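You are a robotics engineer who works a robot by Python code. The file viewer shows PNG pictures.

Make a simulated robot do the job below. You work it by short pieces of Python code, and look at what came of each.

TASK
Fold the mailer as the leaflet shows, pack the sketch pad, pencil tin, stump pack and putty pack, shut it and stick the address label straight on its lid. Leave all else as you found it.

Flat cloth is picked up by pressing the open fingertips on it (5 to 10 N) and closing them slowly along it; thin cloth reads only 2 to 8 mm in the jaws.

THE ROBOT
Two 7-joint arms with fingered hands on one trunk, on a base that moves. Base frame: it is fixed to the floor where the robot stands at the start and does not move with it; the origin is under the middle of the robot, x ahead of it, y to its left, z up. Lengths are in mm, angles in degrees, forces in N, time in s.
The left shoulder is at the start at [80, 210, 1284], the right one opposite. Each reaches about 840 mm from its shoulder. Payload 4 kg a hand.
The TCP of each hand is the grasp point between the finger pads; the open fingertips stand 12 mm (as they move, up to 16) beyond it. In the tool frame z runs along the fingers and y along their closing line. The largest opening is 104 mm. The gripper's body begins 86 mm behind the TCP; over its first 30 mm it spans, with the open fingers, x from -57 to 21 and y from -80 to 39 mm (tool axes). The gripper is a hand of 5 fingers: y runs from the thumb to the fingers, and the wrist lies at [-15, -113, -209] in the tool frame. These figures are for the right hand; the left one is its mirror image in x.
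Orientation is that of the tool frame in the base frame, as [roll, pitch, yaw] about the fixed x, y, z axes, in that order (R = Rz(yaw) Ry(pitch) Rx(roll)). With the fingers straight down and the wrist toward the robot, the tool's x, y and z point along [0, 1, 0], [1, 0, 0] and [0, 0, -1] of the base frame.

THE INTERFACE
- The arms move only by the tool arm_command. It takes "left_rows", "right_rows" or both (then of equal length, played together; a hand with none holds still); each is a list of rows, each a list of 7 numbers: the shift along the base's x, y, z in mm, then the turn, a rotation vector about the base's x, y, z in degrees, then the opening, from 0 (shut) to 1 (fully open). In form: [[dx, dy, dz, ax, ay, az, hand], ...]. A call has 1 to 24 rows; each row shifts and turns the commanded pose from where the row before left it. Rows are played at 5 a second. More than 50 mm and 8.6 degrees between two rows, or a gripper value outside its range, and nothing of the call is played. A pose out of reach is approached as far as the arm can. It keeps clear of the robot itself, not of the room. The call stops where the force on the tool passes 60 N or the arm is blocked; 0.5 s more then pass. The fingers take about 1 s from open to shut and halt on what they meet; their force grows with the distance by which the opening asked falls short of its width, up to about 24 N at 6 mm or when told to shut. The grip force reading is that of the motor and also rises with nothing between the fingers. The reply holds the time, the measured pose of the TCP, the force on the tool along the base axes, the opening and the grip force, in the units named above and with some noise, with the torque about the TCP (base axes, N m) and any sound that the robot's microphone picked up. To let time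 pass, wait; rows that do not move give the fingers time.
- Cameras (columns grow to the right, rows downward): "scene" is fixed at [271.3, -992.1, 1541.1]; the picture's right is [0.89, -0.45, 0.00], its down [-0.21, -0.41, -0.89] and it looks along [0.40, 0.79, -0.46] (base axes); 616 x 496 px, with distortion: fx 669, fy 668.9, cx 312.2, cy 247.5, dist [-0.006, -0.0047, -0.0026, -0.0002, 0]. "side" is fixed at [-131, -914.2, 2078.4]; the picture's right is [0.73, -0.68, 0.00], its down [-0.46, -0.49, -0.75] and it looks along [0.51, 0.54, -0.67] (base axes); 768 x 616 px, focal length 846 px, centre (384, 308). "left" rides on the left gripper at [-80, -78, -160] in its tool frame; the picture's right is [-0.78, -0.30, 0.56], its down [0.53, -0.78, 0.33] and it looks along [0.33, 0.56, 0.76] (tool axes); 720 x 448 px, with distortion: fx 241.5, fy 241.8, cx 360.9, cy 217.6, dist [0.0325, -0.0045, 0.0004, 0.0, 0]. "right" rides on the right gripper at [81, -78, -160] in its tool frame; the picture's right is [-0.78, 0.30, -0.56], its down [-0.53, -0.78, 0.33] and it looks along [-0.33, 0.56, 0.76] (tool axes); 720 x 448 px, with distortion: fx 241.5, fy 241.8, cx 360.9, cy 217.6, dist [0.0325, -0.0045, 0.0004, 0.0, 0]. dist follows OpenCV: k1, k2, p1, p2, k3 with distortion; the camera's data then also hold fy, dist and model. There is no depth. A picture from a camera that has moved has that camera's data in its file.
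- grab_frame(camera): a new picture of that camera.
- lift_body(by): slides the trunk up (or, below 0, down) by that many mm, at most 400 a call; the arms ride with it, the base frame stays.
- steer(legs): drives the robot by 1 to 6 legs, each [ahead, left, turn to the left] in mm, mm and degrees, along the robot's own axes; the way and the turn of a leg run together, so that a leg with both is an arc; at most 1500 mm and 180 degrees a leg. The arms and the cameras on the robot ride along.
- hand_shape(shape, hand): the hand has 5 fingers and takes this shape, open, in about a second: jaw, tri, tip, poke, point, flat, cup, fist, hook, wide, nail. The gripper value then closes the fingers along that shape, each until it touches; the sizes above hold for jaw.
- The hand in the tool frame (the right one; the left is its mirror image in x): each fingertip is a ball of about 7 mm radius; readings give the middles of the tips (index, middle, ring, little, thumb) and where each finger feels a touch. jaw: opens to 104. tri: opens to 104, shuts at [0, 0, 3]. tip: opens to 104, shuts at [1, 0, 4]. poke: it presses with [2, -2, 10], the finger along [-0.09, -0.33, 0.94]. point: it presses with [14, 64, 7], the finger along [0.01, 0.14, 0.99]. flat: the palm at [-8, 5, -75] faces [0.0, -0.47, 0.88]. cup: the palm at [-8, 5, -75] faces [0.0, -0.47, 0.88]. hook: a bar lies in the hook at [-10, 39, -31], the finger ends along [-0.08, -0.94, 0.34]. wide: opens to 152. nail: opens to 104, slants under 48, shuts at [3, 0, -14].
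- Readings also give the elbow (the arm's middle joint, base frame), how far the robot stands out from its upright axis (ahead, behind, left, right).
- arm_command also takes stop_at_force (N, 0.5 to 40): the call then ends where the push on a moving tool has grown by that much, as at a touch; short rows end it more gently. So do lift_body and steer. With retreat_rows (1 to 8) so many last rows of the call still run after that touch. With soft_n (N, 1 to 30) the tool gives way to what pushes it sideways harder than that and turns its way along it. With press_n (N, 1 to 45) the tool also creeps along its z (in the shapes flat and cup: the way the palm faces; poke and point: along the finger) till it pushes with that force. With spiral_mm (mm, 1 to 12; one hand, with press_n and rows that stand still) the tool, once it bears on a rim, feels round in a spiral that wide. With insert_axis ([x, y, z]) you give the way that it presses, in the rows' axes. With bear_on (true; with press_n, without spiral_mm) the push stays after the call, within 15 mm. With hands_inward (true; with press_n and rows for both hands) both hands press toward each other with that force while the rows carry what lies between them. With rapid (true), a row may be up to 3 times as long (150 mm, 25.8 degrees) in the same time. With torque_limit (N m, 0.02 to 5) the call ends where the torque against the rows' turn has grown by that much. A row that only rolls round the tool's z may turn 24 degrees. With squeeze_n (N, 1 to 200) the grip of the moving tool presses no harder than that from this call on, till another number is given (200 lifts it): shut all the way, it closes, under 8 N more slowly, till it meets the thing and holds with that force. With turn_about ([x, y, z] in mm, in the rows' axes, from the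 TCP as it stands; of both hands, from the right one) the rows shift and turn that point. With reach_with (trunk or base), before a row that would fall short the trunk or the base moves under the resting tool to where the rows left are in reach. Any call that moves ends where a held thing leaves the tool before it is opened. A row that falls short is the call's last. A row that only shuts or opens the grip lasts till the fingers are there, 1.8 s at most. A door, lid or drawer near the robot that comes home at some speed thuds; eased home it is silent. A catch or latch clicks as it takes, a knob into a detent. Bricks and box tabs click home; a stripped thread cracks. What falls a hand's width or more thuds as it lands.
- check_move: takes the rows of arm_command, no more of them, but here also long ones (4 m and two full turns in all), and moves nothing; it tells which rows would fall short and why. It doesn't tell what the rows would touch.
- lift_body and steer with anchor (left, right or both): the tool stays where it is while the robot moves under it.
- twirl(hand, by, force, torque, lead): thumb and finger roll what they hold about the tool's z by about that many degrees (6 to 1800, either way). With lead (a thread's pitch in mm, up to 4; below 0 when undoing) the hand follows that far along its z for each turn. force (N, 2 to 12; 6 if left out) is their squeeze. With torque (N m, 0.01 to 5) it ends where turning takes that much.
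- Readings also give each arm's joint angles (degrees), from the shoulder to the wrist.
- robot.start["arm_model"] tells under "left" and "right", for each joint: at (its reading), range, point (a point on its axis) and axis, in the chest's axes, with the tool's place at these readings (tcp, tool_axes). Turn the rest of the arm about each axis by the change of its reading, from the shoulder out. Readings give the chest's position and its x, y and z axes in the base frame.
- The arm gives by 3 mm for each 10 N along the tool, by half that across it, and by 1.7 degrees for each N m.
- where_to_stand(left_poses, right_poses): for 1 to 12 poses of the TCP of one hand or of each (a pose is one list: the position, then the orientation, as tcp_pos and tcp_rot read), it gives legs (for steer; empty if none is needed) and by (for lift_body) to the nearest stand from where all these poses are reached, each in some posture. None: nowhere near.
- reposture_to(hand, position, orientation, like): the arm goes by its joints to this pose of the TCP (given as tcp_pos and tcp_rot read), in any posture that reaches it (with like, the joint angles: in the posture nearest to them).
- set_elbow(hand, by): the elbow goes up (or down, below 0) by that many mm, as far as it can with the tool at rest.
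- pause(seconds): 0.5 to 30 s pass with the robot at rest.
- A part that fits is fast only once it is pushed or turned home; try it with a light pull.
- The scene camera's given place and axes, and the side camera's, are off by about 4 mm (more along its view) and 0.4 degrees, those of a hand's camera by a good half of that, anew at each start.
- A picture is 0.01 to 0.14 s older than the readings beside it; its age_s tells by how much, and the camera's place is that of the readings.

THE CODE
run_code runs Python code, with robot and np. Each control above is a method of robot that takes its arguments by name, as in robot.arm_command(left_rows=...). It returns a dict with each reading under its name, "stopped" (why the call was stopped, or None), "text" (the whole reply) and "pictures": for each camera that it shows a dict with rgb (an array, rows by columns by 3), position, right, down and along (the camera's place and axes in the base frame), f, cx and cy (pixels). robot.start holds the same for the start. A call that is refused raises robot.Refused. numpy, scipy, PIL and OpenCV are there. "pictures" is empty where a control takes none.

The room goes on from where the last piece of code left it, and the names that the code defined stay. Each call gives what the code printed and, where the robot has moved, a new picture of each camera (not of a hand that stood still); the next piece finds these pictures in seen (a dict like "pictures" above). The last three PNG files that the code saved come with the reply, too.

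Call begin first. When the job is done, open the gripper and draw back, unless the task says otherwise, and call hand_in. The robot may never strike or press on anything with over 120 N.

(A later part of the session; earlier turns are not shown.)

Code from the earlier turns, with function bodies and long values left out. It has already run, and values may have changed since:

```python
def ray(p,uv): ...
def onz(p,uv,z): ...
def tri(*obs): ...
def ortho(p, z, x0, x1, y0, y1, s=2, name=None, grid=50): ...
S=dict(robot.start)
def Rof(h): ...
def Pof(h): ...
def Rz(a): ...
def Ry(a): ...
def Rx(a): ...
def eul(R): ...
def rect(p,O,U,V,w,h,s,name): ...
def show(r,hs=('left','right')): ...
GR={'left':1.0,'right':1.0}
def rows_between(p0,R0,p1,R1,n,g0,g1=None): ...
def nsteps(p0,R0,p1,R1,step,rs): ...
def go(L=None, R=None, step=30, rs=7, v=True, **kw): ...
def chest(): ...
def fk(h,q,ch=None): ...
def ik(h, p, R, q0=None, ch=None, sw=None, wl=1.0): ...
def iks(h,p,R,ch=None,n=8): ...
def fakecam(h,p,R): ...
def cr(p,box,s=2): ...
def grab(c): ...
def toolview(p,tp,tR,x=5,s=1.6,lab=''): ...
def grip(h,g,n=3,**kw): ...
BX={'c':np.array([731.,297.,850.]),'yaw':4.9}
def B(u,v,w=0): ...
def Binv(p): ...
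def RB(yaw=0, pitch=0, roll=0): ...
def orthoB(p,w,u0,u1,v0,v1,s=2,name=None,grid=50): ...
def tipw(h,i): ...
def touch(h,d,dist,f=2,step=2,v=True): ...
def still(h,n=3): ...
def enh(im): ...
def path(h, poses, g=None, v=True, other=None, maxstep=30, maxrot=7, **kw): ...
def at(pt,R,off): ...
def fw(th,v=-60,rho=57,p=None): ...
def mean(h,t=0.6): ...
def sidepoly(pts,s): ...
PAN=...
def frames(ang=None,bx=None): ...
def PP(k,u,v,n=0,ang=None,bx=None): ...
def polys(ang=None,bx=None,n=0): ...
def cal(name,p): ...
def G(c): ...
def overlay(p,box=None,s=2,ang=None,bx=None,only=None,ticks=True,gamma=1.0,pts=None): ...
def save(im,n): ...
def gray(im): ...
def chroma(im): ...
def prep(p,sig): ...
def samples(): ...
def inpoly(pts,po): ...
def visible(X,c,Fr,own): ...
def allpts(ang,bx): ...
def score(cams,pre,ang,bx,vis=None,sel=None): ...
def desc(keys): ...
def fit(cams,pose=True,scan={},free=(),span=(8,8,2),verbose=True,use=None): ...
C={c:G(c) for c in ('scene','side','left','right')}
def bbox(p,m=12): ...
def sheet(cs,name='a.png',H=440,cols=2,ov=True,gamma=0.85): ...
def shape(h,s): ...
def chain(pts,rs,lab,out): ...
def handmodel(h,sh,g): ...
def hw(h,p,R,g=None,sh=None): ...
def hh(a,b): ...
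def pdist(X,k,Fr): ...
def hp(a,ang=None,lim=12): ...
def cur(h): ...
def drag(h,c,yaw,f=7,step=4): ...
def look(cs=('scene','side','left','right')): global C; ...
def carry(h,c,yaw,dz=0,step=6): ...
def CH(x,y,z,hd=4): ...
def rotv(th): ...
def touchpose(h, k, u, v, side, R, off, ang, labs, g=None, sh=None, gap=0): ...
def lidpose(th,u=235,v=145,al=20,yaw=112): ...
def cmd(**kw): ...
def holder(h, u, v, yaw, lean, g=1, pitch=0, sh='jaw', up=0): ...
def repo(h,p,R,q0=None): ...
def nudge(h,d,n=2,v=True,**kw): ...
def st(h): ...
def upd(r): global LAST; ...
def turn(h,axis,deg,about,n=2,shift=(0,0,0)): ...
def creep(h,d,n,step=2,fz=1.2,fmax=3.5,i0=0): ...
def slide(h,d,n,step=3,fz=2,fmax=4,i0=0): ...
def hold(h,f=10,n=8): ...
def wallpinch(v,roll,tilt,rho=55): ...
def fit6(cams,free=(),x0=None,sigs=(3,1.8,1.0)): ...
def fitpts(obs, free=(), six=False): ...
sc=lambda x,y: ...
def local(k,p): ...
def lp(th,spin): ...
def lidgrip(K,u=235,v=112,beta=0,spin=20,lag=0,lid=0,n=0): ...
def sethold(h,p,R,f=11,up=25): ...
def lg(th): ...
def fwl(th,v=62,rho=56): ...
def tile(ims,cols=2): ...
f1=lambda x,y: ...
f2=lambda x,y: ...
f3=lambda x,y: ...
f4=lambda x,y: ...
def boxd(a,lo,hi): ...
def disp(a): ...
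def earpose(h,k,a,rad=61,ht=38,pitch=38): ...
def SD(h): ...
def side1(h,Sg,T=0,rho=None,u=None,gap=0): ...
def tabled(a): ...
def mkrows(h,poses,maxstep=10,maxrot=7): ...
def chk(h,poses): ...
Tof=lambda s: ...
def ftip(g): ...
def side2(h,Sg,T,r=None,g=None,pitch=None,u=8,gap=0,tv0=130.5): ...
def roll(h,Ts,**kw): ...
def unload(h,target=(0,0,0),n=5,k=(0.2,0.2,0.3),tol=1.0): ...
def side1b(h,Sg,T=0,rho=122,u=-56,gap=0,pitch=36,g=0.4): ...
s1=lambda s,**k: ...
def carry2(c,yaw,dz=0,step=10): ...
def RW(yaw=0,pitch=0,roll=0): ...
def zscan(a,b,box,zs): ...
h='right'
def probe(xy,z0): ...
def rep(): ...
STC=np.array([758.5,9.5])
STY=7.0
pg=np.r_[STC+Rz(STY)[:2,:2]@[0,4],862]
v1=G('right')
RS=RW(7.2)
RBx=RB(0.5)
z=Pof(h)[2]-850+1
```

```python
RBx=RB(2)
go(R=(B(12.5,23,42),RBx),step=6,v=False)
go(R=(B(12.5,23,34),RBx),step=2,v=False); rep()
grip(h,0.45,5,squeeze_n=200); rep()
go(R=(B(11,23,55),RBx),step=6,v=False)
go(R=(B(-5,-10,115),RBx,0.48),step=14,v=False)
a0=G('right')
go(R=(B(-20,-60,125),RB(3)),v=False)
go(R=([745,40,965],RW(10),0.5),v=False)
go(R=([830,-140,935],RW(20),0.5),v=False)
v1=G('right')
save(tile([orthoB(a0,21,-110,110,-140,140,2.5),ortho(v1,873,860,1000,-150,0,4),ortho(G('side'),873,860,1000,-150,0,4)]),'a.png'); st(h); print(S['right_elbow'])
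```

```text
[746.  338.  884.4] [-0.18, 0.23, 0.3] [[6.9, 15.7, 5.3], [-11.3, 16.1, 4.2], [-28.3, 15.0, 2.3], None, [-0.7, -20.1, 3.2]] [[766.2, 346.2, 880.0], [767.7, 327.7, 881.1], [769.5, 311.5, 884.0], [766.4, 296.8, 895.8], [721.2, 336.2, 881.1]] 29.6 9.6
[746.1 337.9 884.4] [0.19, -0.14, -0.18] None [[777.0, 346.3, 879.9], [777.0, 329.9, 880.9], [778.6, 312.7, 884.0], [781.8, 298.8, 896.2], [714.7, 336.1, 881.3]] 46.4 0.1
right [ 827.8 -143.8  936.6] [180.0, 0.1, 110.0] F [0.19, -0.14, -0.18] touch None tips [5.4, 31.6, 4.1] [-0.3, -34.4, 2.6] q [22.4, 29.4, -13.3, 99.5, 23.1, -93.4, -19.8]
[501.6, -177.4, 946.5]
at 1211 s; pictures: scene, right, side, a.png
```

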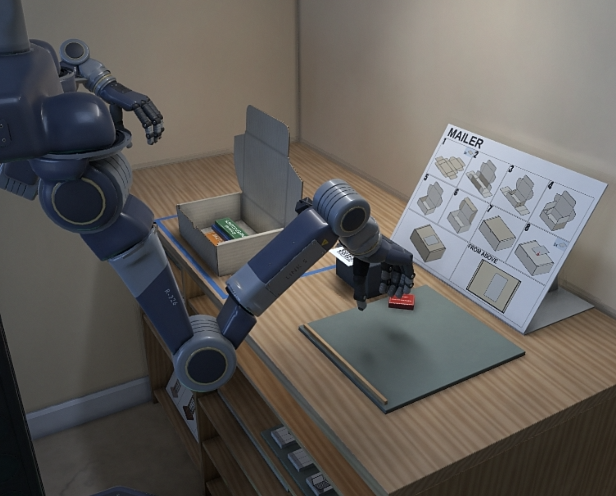

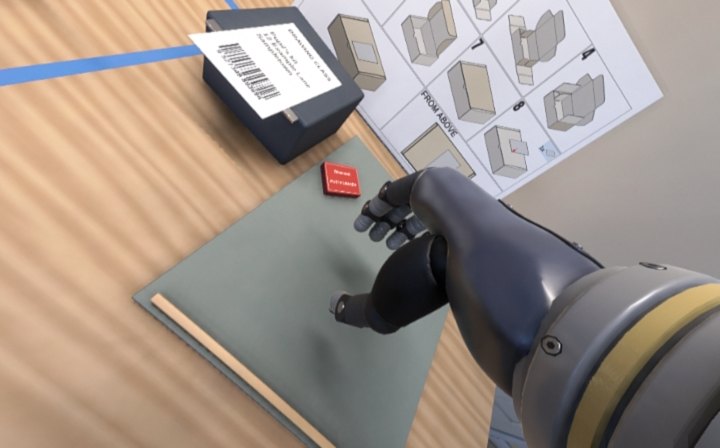

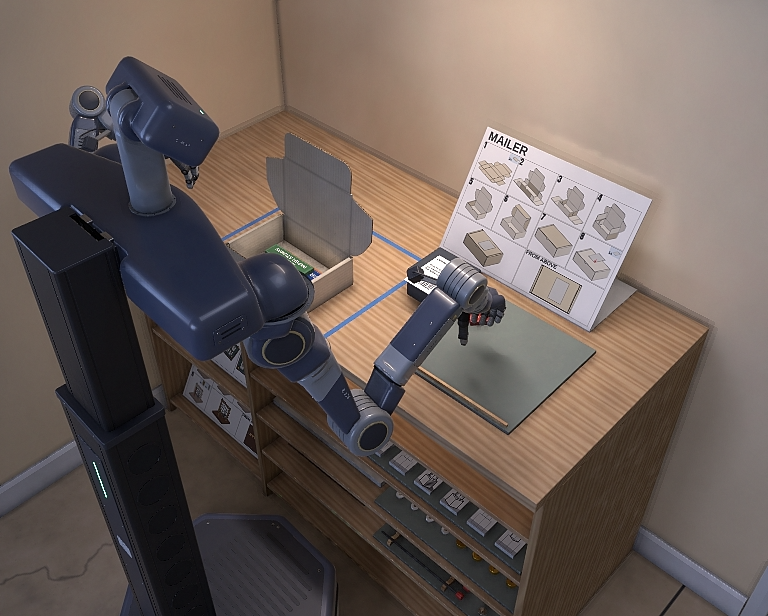

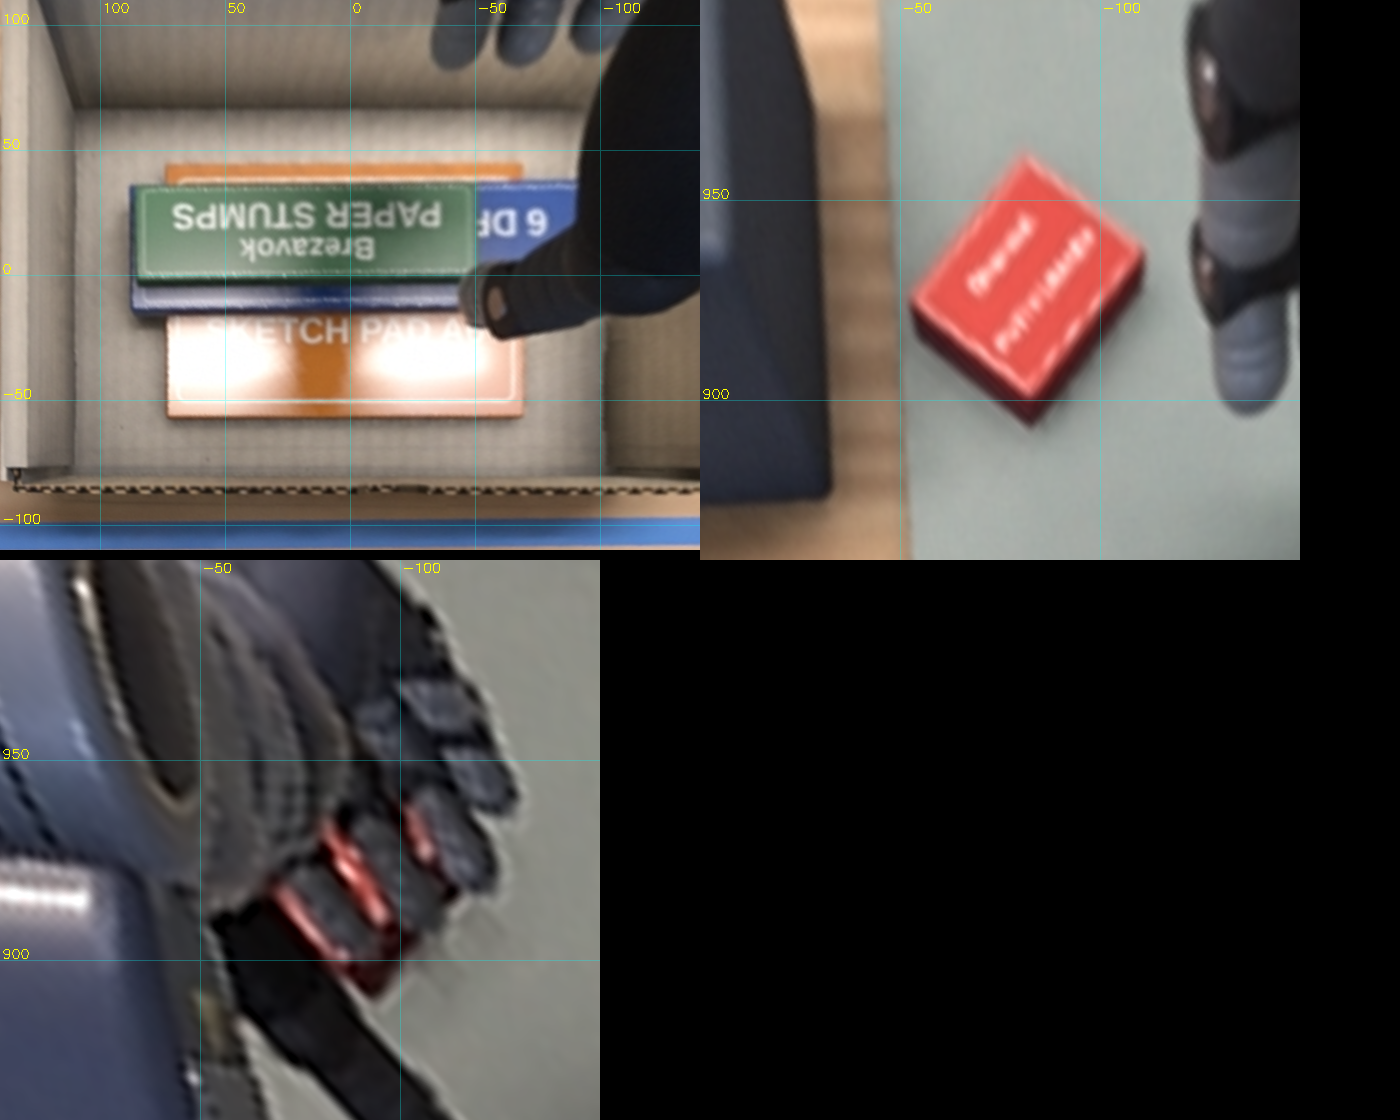

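```python
PC=np.array([931.5,-82.2])
for yaw,g_ in ((-38.4,0.58),(50,0.5)):
  for th in (-8,):
    R_=RW(yaw)@Ry(th); p_=np.r_[PC+Rz(yaw)[:2,:2]@[1,3],872]
    print(yaw,th,disp(hw(h,p_,R_,g_,'jaw')),ik(h,p_,R_))
for th in (-4,-8,-12):
  for yw in (0,10,-10):
    print(th,yw,hp(hw(h,B(12,-62,34),RB(yw)@Ry(th),0.52,'jaw')))
```

```text
-38.4 -8 (8, 'thumb') (array([ 15.8,  74.4, -94.3,  58.4,  40.9, -82.9,  86.8]), 0.0, 32.1, array([ 655., -220., 1139.]))
50 -8 (3, 'index') (array([ 29.6,  48.8, -48.5,  65.8,  51.3, -66.4, -39.8]), 0.0, 48.6, array([ 563., -243., 1010.]))
-4 0 IR/little:2 PR/little:3 eKR/little:5 K/middle:6 K/ring:6 lid/middle:6 lid/ring:6 SR/little:8
-4 10 K/ring:2 lid/ring:2 K/middle:5 lid/middle:5 K/little:8 lid/little:8 IR/little:9 PR/little:11
-4 -10 IR/little:-5 PR/little:-4 eKR/little:-2 SR/little:1 K/middle:8 lid/middle:8 IR/ring:9 PR/ring:9 K/ring:11
-8 0 IR/little:4 PR/little:5 K/middle:6 K/ring:6 lid/middle:6 lid/ring:6 eKR/little:7 SR/little:10
-8 10 K/ring:3 lid/ring:3 K/middle:5 lid/middle:5 K/little:9 lid/little:9 IR/little:10
-8 -10 IR/little:-2 PR/little:-2 eKR/little:1 SR/little:4 K/middle:7 lid/middle:7 K/ring:10 lid/ring:10 IR/ring:11
-12 0 IR/little:5 K/middle:6 K/ring:6 lid/middle:6 lid/ring:6 PR/little:8 eKR/little:8 SR/little:11
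-12 10 lid/ring:3 K/ring:4 K/middle:6 lid/middle:6 K/little:9 lid/little:9 IR/little:12
-12 -10 IR/little:-1 PR/little:1 eKR/little:2 SR/little:5 K/middle:7 lid/middle:7 K/ring:10 lid/ring:10 IR/ring:12
at 1211 s; pictures: none, as the robot has not moved
```

```python
RU=RW(-38.4)@Ry(-6); pg=np.r_[PC+Rz(-38.4)[:2,:2]@[1,4],872]
go(R=([915,-125,945],RU,0.55),v=False)
go(R=(pg+[0,0,45],RU,0.55),step=15,v=False)
go(R=(pg+[0,0,22],RU,0.55),step=8,v=False); st(h); print(S['right_elbow'])
look()
save(tile([ortho(C['right'],873,860,1000,-150,0,4),cr(C['scene'],(320,200,470,330),5)]),'a.png'); rep()
```

```text
right [932.3 -79.3 894.6] [179.7, 5.6, 51.8] F [0.19, -0.14, -0.18] touch None tips [6.0, 34.4, 4.2] [-0.3, -35.7, 3.1] q [-4.2, 46.6, -19.1, 62.8, -20.0, -90.7, 53.1]
[588.2, -114.5, 996.0]
[932.3 -79.3 894.6] [-0.02, 0.02, -0.35] None [[962.8, -96.1, 890.1], [953.1, -110.3, 893.5], [943.3, -123.6, 897.6], [937.2, -134.4, 910.7], [903.9, -57.6, 891.5]] 56.2 0.1
at 1216 s; pictures: scene, right, side, a.png
```

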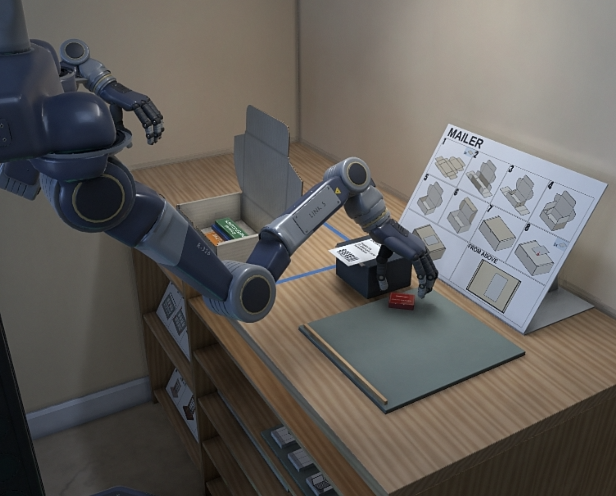

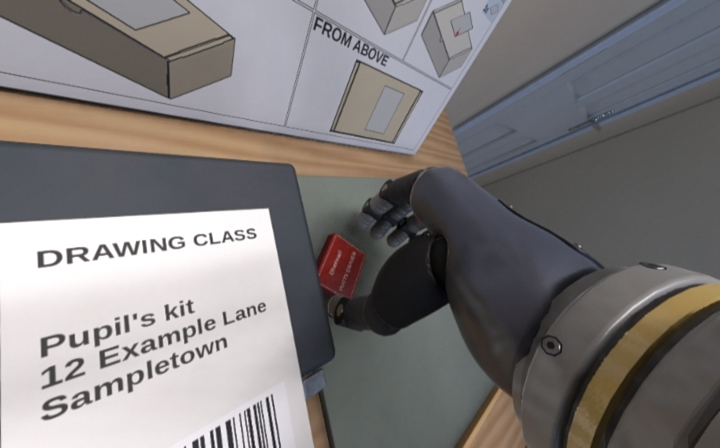

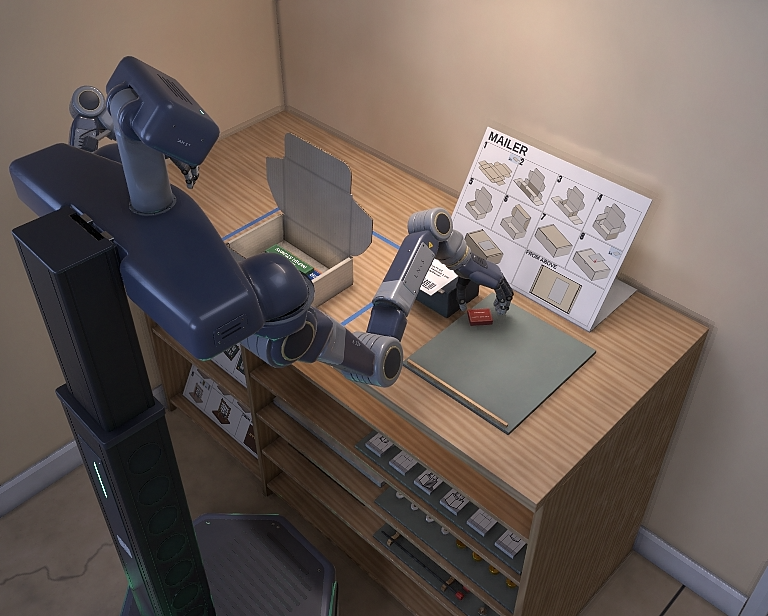

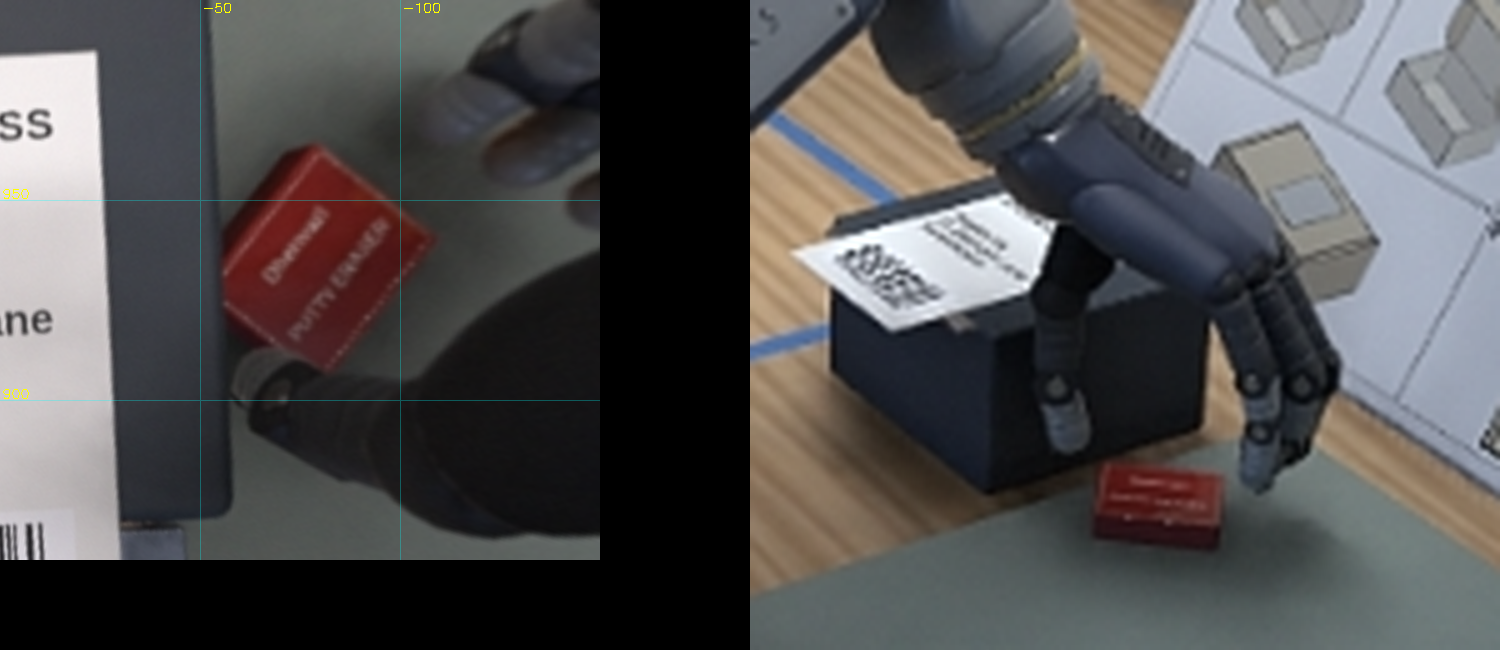

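```python
VLAB=C['right']
r=go(R=([935.5,-78.5,874],RU),step=4,v=False,stop_at_force=3); print(r['stopped']); 
cmd(right_rows=[[0,0,0,0,0,0,GR[h]]]*6,press_n=1.2,insert_axis=[0,0,-1]); rep()
grip(h,0,6,squeeze_n=8); rep()
go(R=(Pof(h)+[0,-3,12],None),step=3,v=False); rep()
RBx=RB(4)@Ry(-6)
if S['right_gripper_width']>35:
    r=path(h,[(np.array([915,-135,895]),RU),(np.array([800,-130,900]),RW(0)@Ry(-6)),(np.array([745,0,920]),RBx),(np.array([740,120,955]),RBx),(B(10,-60,100),RBx),(B(10,-61,60),RBx)],maxstep=20)
look()
z=Pof(h)[2]-850+1
save(tile([orthoB(C['right'],z,-110,110,-140,140,2.5),orthoB(C['right'],21,-110,110,-140,140,2.5),cr(C['left'],(340,90,520,290),3.3)]),'a.png')
```

```text
None
[937.1 -78.3 869.4] [0.13, -0.03, 0.06] None [[967.4, -95.4, 864.5], [957.5, -109.4, 868.0], [947.7, -122.7, 872.2], [941.6, -133.4, 885.4], [908.9, -56.4, 866.4]] 56.2 0.1
[937.1 -78.2 869.6] [0.24, 0.0, 0.78] [[5.6, 24.7, 5.1], [-11.4, 23.1, 4.5], [-25.6, 22.9, 4.1], None, [0.7, -24.4, 3.9]] [[963.0, -91.8, 864.7], [952.9, -105.5, 867.5], [940.9, -116.5, 872.7], [932.1, -127.1, 886.1], [914.2, -59.1, 866.3]] 44.2 8.1
[938.  -81.2 882. ] [0.18, -0.23, -0.17] [[5.4, 23.1, 3.7], [-11.1, 24.9, 3.5], [-25.3, 23.1, 5.4], None, [-0.6, -24.1, 3.5]] [[963.6, -94.8, 876.9], [953.6, -108.5, 879.6], [941.6, -119.5, 884.9], [932.8, -130.2, 898.3], [915.3, -62.7, 879.1]] 43.9 8.2
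R p=[745.5, 254.8, 909.4] rot=[180.0, 6.0, 96.5] F=[0.8, -0.4, -0.5] w=43.4 g=8.1
t=1231.9 stopped=None right_touch: [[6.7, 24.2, 3.8], [-10.6, 23.5, 3.0], [-26.3, 24.0, 4.7], -, [0.3, -24.4, 3.6]] | right joints allow a turn about the tool's z of: [70.0, -140.0]
at 1232 s; pictures: scene, right, side, a.png
```

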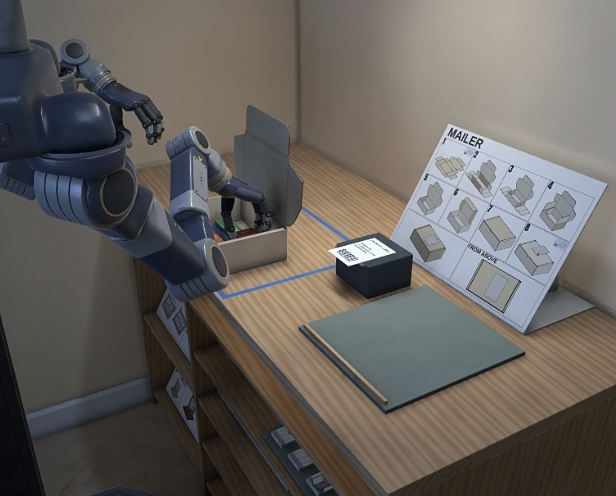

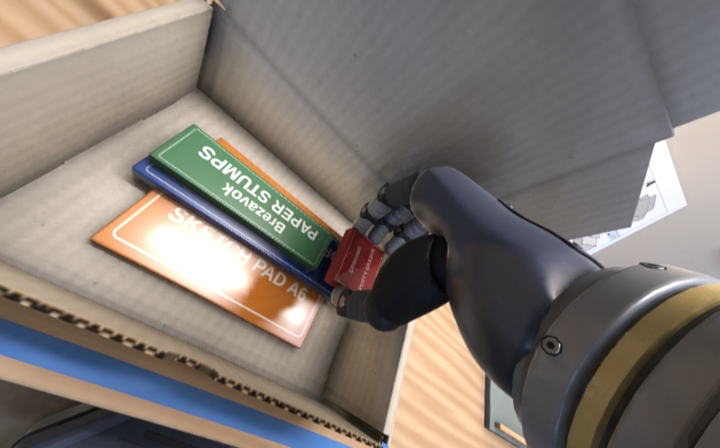

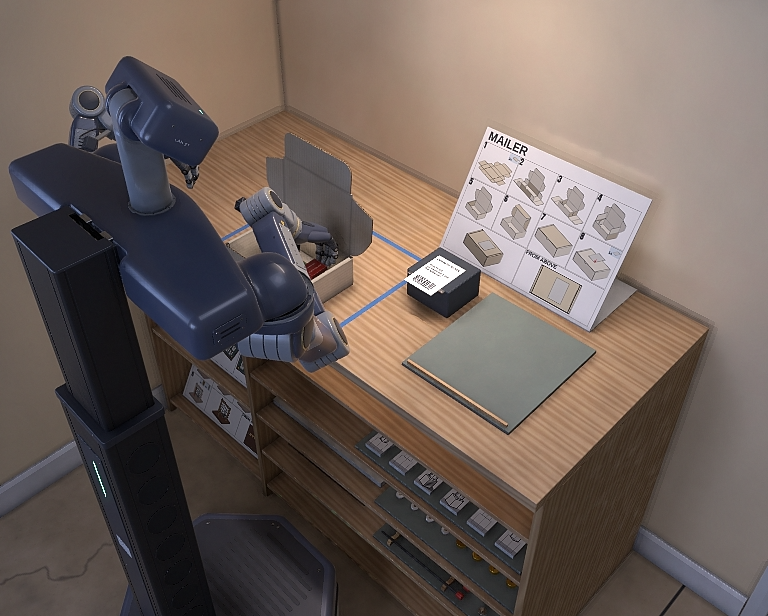

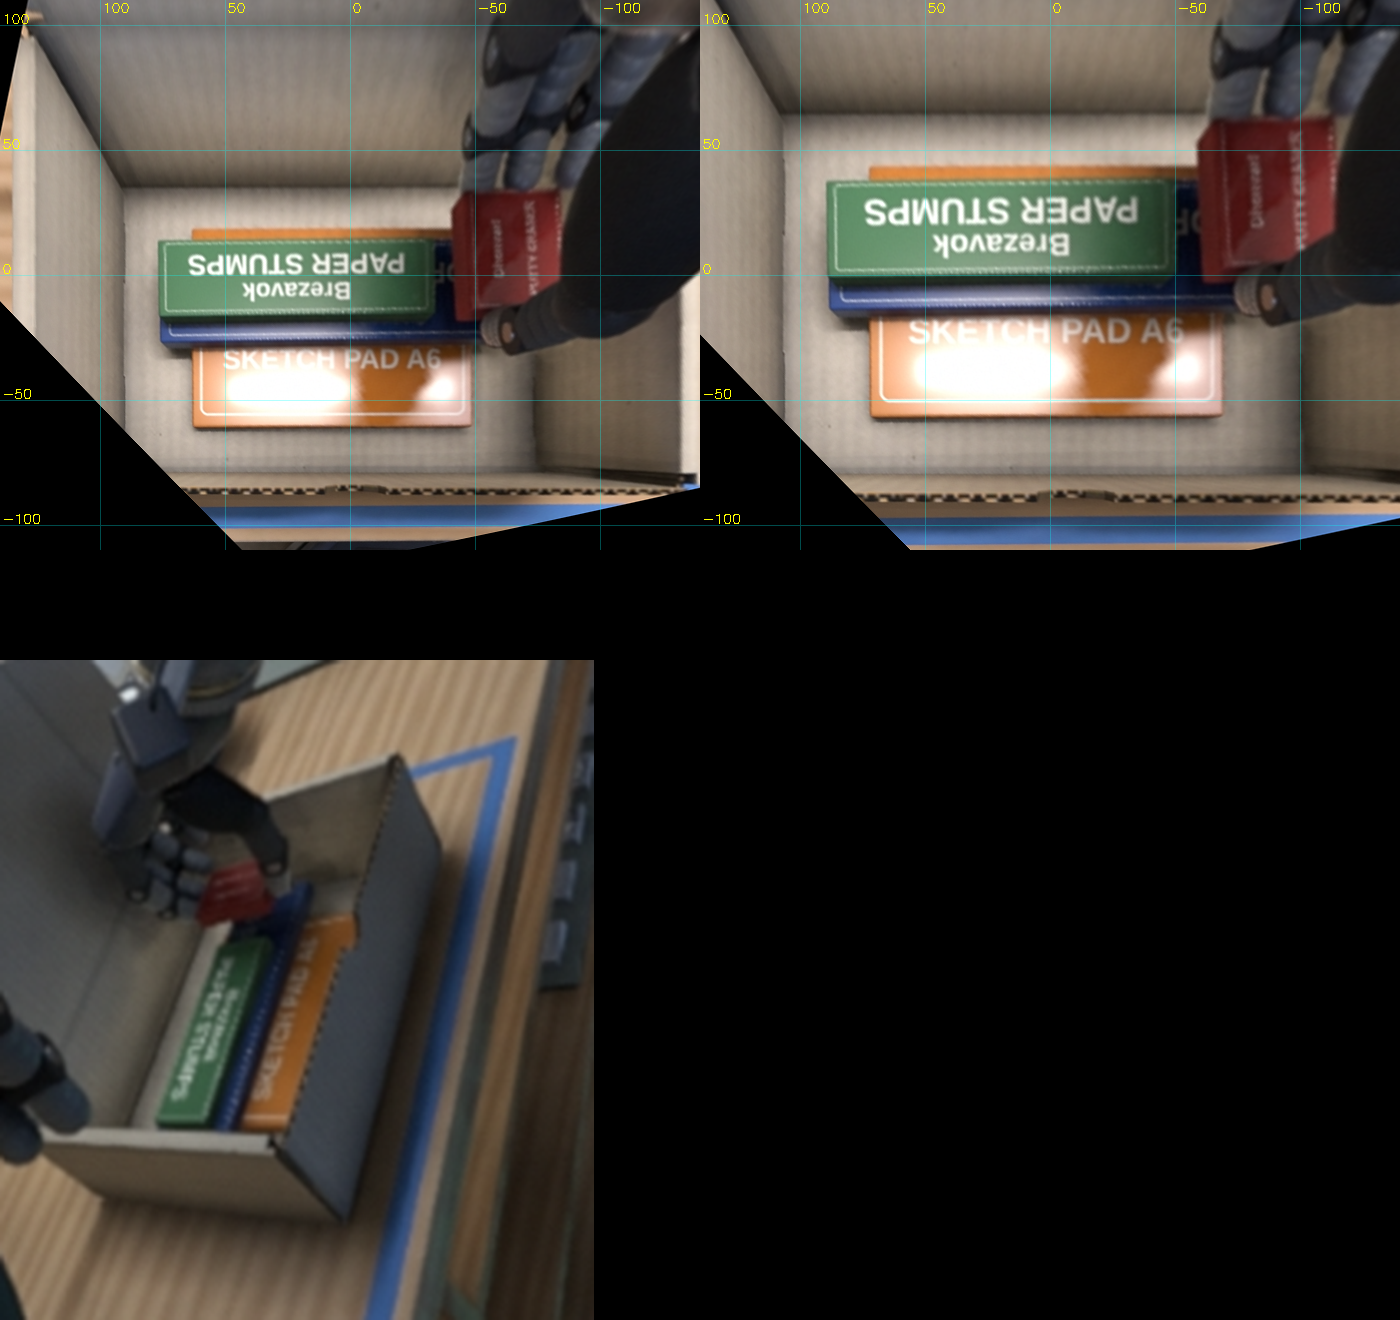

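```python
go(R=(B(10,-64.5,50),RBx),step=5,v=False)
go(R=(B(10,-64.5,33),RBx),step=3,v=False); rep()
go(R=(B(10,-64.5,31.5),RBx),step=3,v=False); rep()
grip(h,0.55,5,squeeze_n=200); rep()
go(R=(B(9,-63,55),RBx),step=5,v=False)
go(R=(B(-5,-50,115),RBx,0.48),step=14,v=False)
go(R=(B(-10,-110,130),RB(20,5),0.48),step=14,v=False)
fit(look(),pose=True,free=['lid'])
save(tile([orthoB(C['right'],21,-110,110,-140,140,2.5),orthoB(C['right'],34,-110,110,-140,140,2.5),cr(C['left'],(340,90,520,290),3.3),cr(C['scene'],(160,140,320,290),4)]),'a.png')
```

```text
[748.5 251.1 884.8] [-0.21, -0.07, 4.29] [[5.5, 24.0, 3.4], [-11.6, 23.4, 2.6], [-26.5, 22.8, 4.2], None, [0.8, -24.6, 2.9]] [[776.5, 260.0, 879.9], [778.4, 242.2, 883.0], [776.9, 227.3, 888.2], [779.8, 213.3, 901.4], [719.7, 247.9, 881.2]] 42.8 7.9
[747.2 252.5 884.8] [0.34, -0.44, 7.87] [[6.4, 24.3, 4.1], [-11.6, 23.4, 3.2], [-26.9, 22.3, 3.9], None, [0.9, -24.1, 2.6]] [[775.1, 261.3, 880.0], [776.8, 243.5, 883.1], [776.5, 228.2, 888.9], [778.0, 214.6, 901.7], [718.5, 249.6, 881.2]] 43.1 7.7
[747.5 252.9 885.1] [0.27, 0.02, -0.34] None [[782.9, 262.1, 880.5], [783.9, 244.2, 882.8], [786.2, 229.9, 888.4], [789.2, 216.7, 901.9], [712.7, 248.8, 881.6]] 56.5 0.1
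box [739.5 318.  850. ] 2.33 {'F': 90, 'K': 90, 'lid': -4, 'eFL': 90, 'eKL': 90, 'DL': -1, 'SL': 90, 'PL': 90, 'IL': 90, 'eFR': 90, 'eKR': 90, 'SR': 90, 'PR': 90, 'IR': 90} score 419
at 1244 s; pictures: scene, right, side, a.png
```

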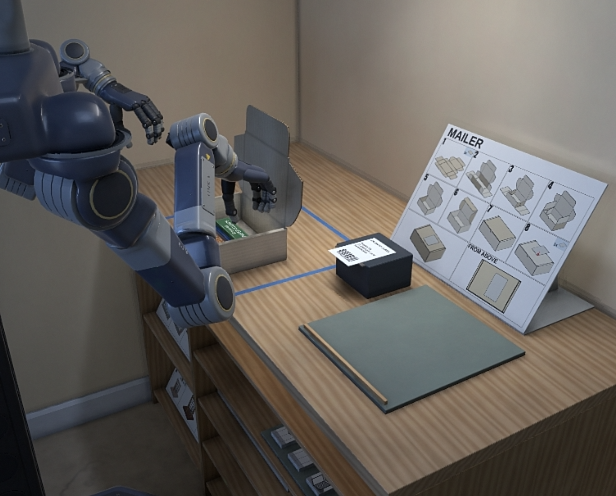

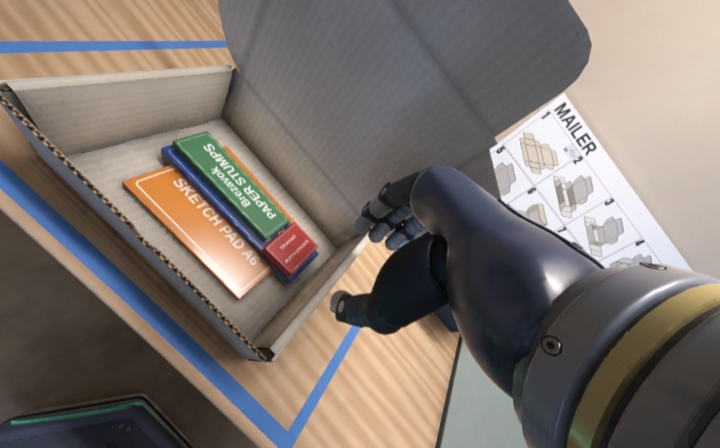

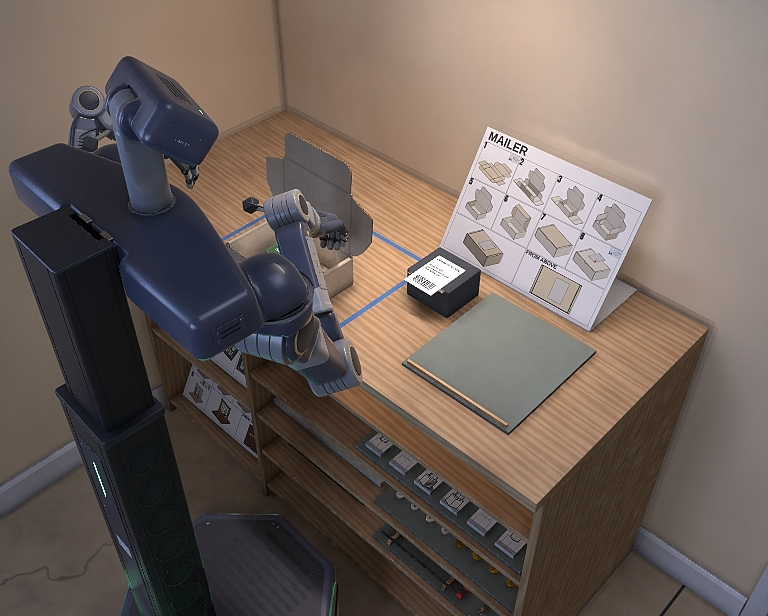

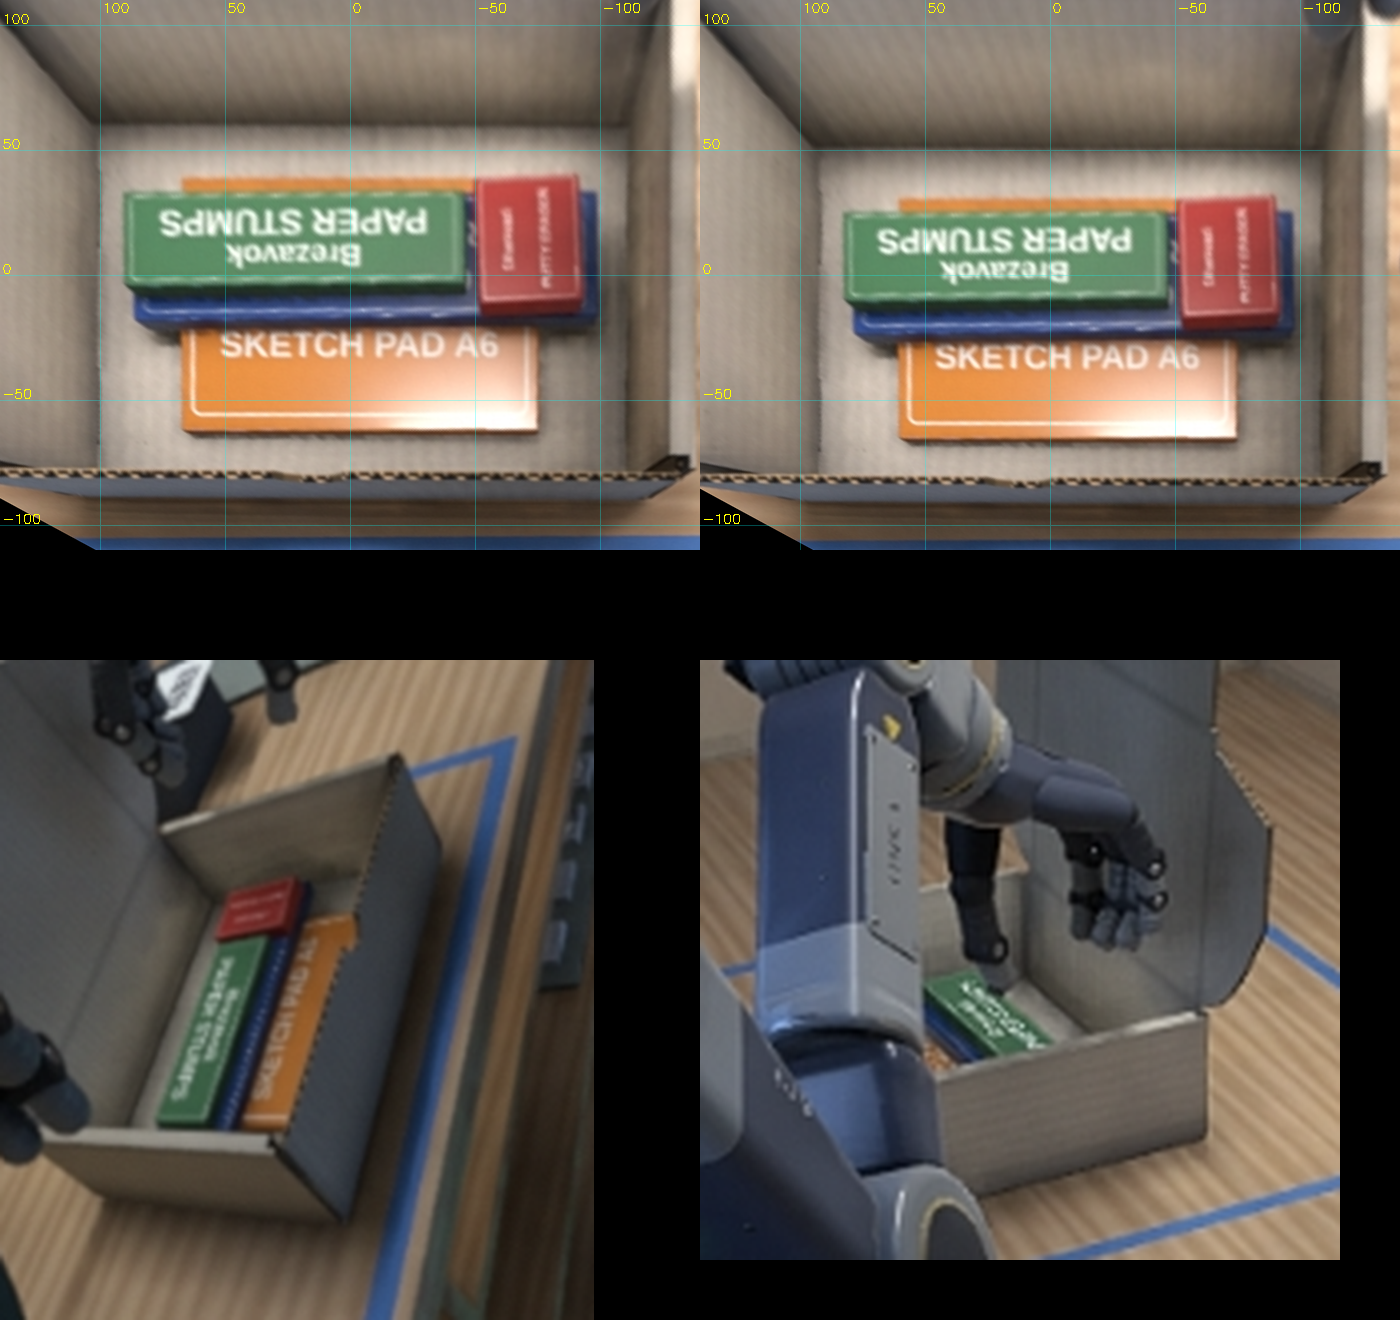

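```python
BX['c']=np.array([735.,315,850])
go(R=([680,150,1000],RW(35,15),0.3),v=False)
r=upd(robot.steer(legs=[[-15,225,0]],anchor='both')); print(r['stopped'],S['robot x, y, heading'],Pof('left'),Pof('right'))
r=upd(robot.lift_body(by=30,anchor='both')); print(r['stopped'],S['chest position'])
st('left'); st('right'); print(S['left_elbow'],S['right_elbow'])
print(PAN['DR'],PAN['T'],PAN['lid'])
fit(look(),pose=True,free=['lid'])
sheet(C.values(),H=400)
```

```text
None [284.0, 306.6, 0.0] [ 599.7  517.2 1058.8] [679.9 145.8 999.4]
None [286.6, 307.5, 1246.3]
left [ 600.9  518.2 1059. ] [164.9, 0.0, 39.4] F [0.17, -0.09, 0.11] touch None tips [-5.9, 32.8, 3.7] [0.0, -34.2, 3.3] q [93.6, 29.7, -55.5, 134.4, 85.1, -103.0, -29.5]
right [678.5 143.5 998.4] [165.0, -0.2, 124.8] F [0.27, 0.02, -0.34] touch None tips [6.0, 22.3, 3.9] [-0.3, -24.1, 3.2] q [23.9, 3.4, -6.6, 131.4, 39.2, -95.0, -33.9]
[340.6, 654.0, 981.8] [361.6, 94.5, 946.1]
('lid', (0, -110.5), (-1, 0, 0), [(155, -110.5), (160, -125), (178, -147), (200, -164), (225, -174), (282, -174), (303, -110.5)]) ('lid', (310.5, 0), (0, -1, 0), [(310.5, -106), (357, -106), (370, -101), (375, -88), (375, 88), (370, 101), (357, 106), (310.5, 106)]) ('K', (153.5, 0), (0, -1, 0), [(153.5, -110.5), (310.5, -110.5), (310.5, 110.5), (153.5, 110.5)])
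box [733. 315. 850.] 2.67 {'F': 90, 'K': 90, 'lid': -6, 'eFL': 90, 'eKL': 90, 'DL': -1, 'SL': 90, 'PL': 90, 'IL': 90, 'eFR': 90, 'eKR': 90, 'SR': 90, 'PR': 90, 'IR': 90} score 581
at 1251 s; pictures: scene, right, left, side, a.png
```

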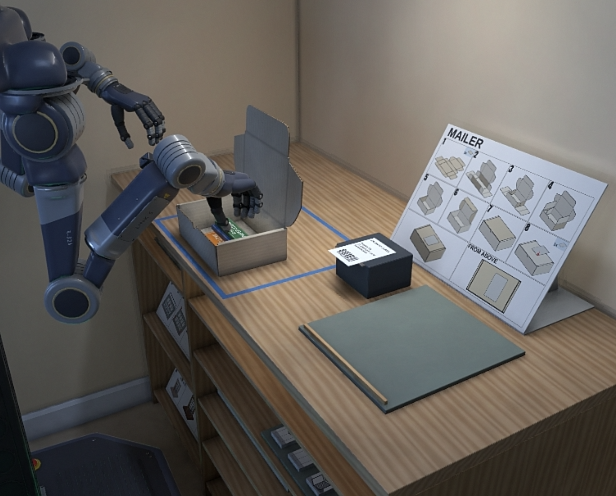

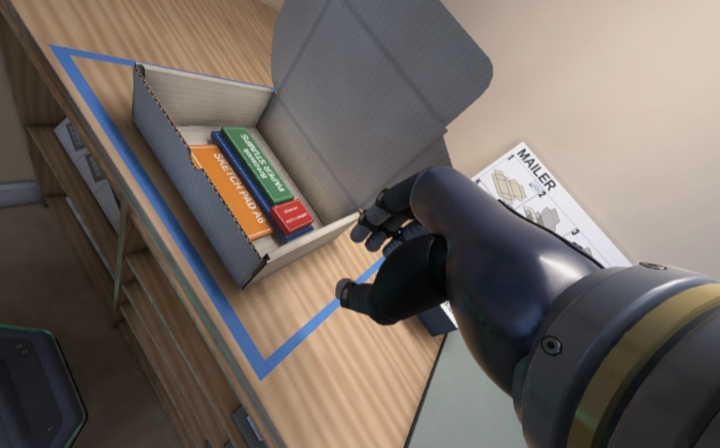

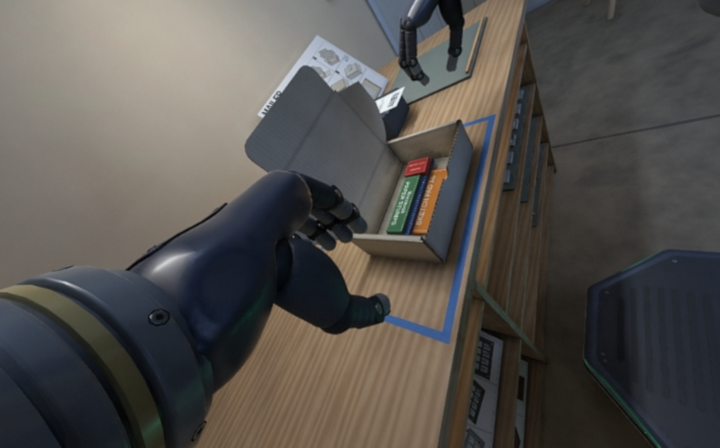

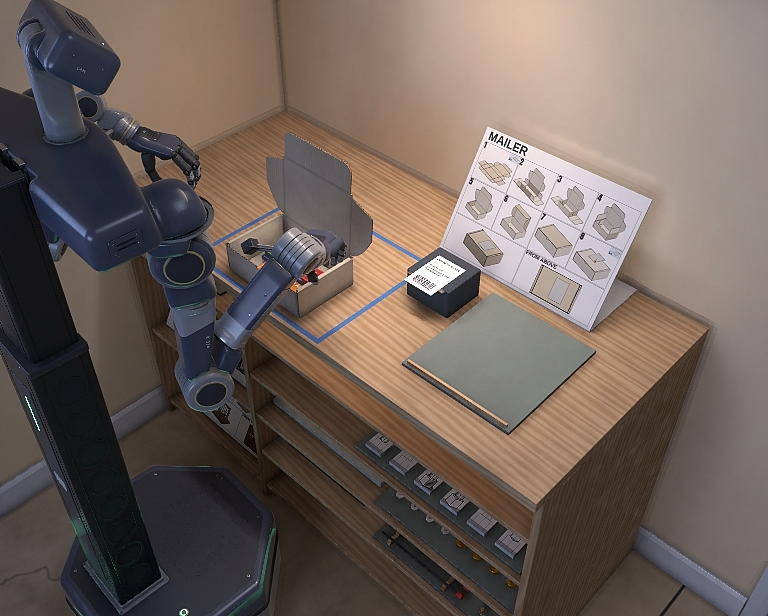

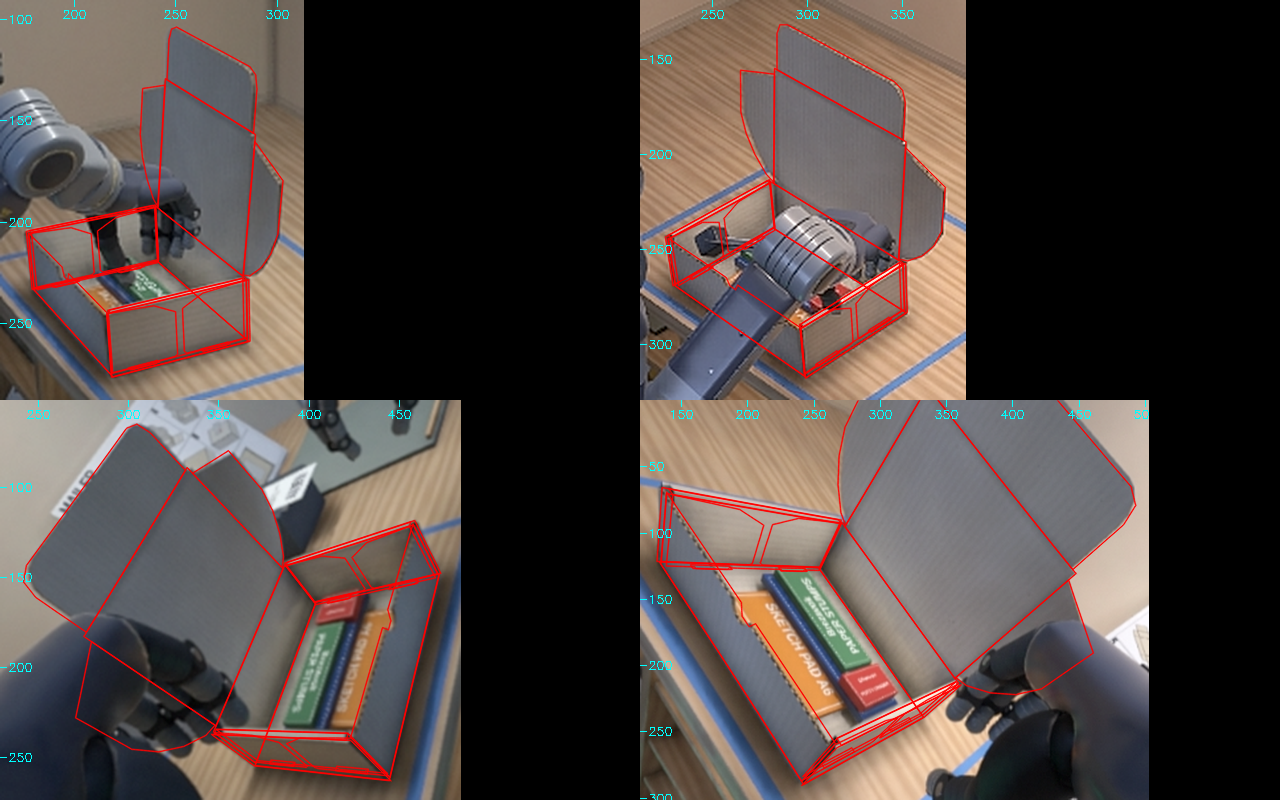

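```python
def RH(h,psi,T):
    s=1 if h=='right' else -1; a,t=np.radians([psi,T])
    z=np.array([np.cos(a)*np.cos(t),s*np.sin(a)*np.cos(t),-np.sin(t)]); y=np.array([np.sin(a),-s*np.cos(a),0.])
    return Rz(BX['yaw'])@np.stack([np.cross(y,z),y,z],1)
def dust(h,phi,lid=None,r=48,uf=222,T=25,g=0.35,gap=0):
    n,s=SD(h)
    if lid is None: lid=np.interp(phi,[0,20,45,80,112],[-6,1,5,2,-4])
    A={'D'+n:phi,'lid':lid}
    R=RH(h,76-0.72*phi,T)
    p,R=touchpose(h,'D'+n,uf,s*(110.5+r),-1,R,ftip(g)*[-s,1,1],A,['index','middle','ring'],g,'jaw',gap=gap)
    return (p,R,g),A
def holdstack(h,v,g):
    s=1 if h=='left' else -1
    R=RB(-s*90,0); return B(8,v,34+11.5),R,g
HL=holdstack('left',22,0.85); aL=hw('left',*HL,'jaw'); print('holder',hp(aL),ik('left',HL[0],HL[1]))
q=S['right_joint angles']
for phi in (0,20,45,70,90,112):
    (p,R,g),A=dust('right',phi); a=hw('right',p,R,g,'jaw'); o=ik('right',p,R,q); q=o[0]
    print(phi,Binv(p).round(0),hp(a,A),hh(a,aL),disp(a),o)
```

```text
holder  (array([ 31.5,  43.3, -65.9,  85.6,  67.9, -78.5, -49.4]), 0.0, 36.5, array([ 525.,  637., 1022.]))
0 [  70. -151.  154.] DR/ring:0 DR/index:1 DR/middle:1 (110.2, 'thumb', 'ring') (49, 'little') (array([ 74.9,  24.6, -71.3, 100.6,  70.1, -51.7,  27.9]), 0.0, 32.1, array([377., -23., 971.]))
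20 [  48. -146.  155.] DR/ring:0 DR/middle:2 DR/index:3 (101.0, 'thumb', 'ring') (66, 'little') (array([-78.8, -21.4,  77.1, 114.4,  43.7, -40.5,  52.4]), 0.0, 28.2, array([323., -10., 969.]))
45 [  28. -131.  152.] DR/ring:0 DR/middle:1 DR/index:2 (81.6, 'thumb', 'middle') (96, 'little') (array([-69. , -24. ,  47.2, 123.2, -15.3, -42. , 108.5]), 0.0, 23.8, array([302., -23., 978.]))
70 [  23. -110.  153.] DR/index:0 DR/middle:0 DR/ring:1 (60.1, 'thumb', 'middle') (121, 'ring') (array([-77.9, -12.9,  37.5, 120.2, -48.9, -67.1, 131.5]), 0.0, 26.8, array([335.,  20., 958.]))
90 [ 27. -94. 155.] DR/index:0 DR/middle:1 DR/ring:3 (41.6, 'thumb', 'middle') (139, 'ring') (array([ 28.2,   9.7, -80.9, 110.5, -58.5, -90.5, 141.3]), 0.0, 24.5, array([397.,  58., 950.]))
112 [ 40. -75. 158.] DR/index:0 DR/middle:1 DR/ring:4 (19.9, 'wrist', 'cam') (154, 'middle') (array([-59.4,  17.5,  10.8,  94.3, -74.8, -96.8, 143.8]), 0.0, 18.2, array([397., 161., 955.]))
at 1251 s; pictures: none, as the robot has not moved
```

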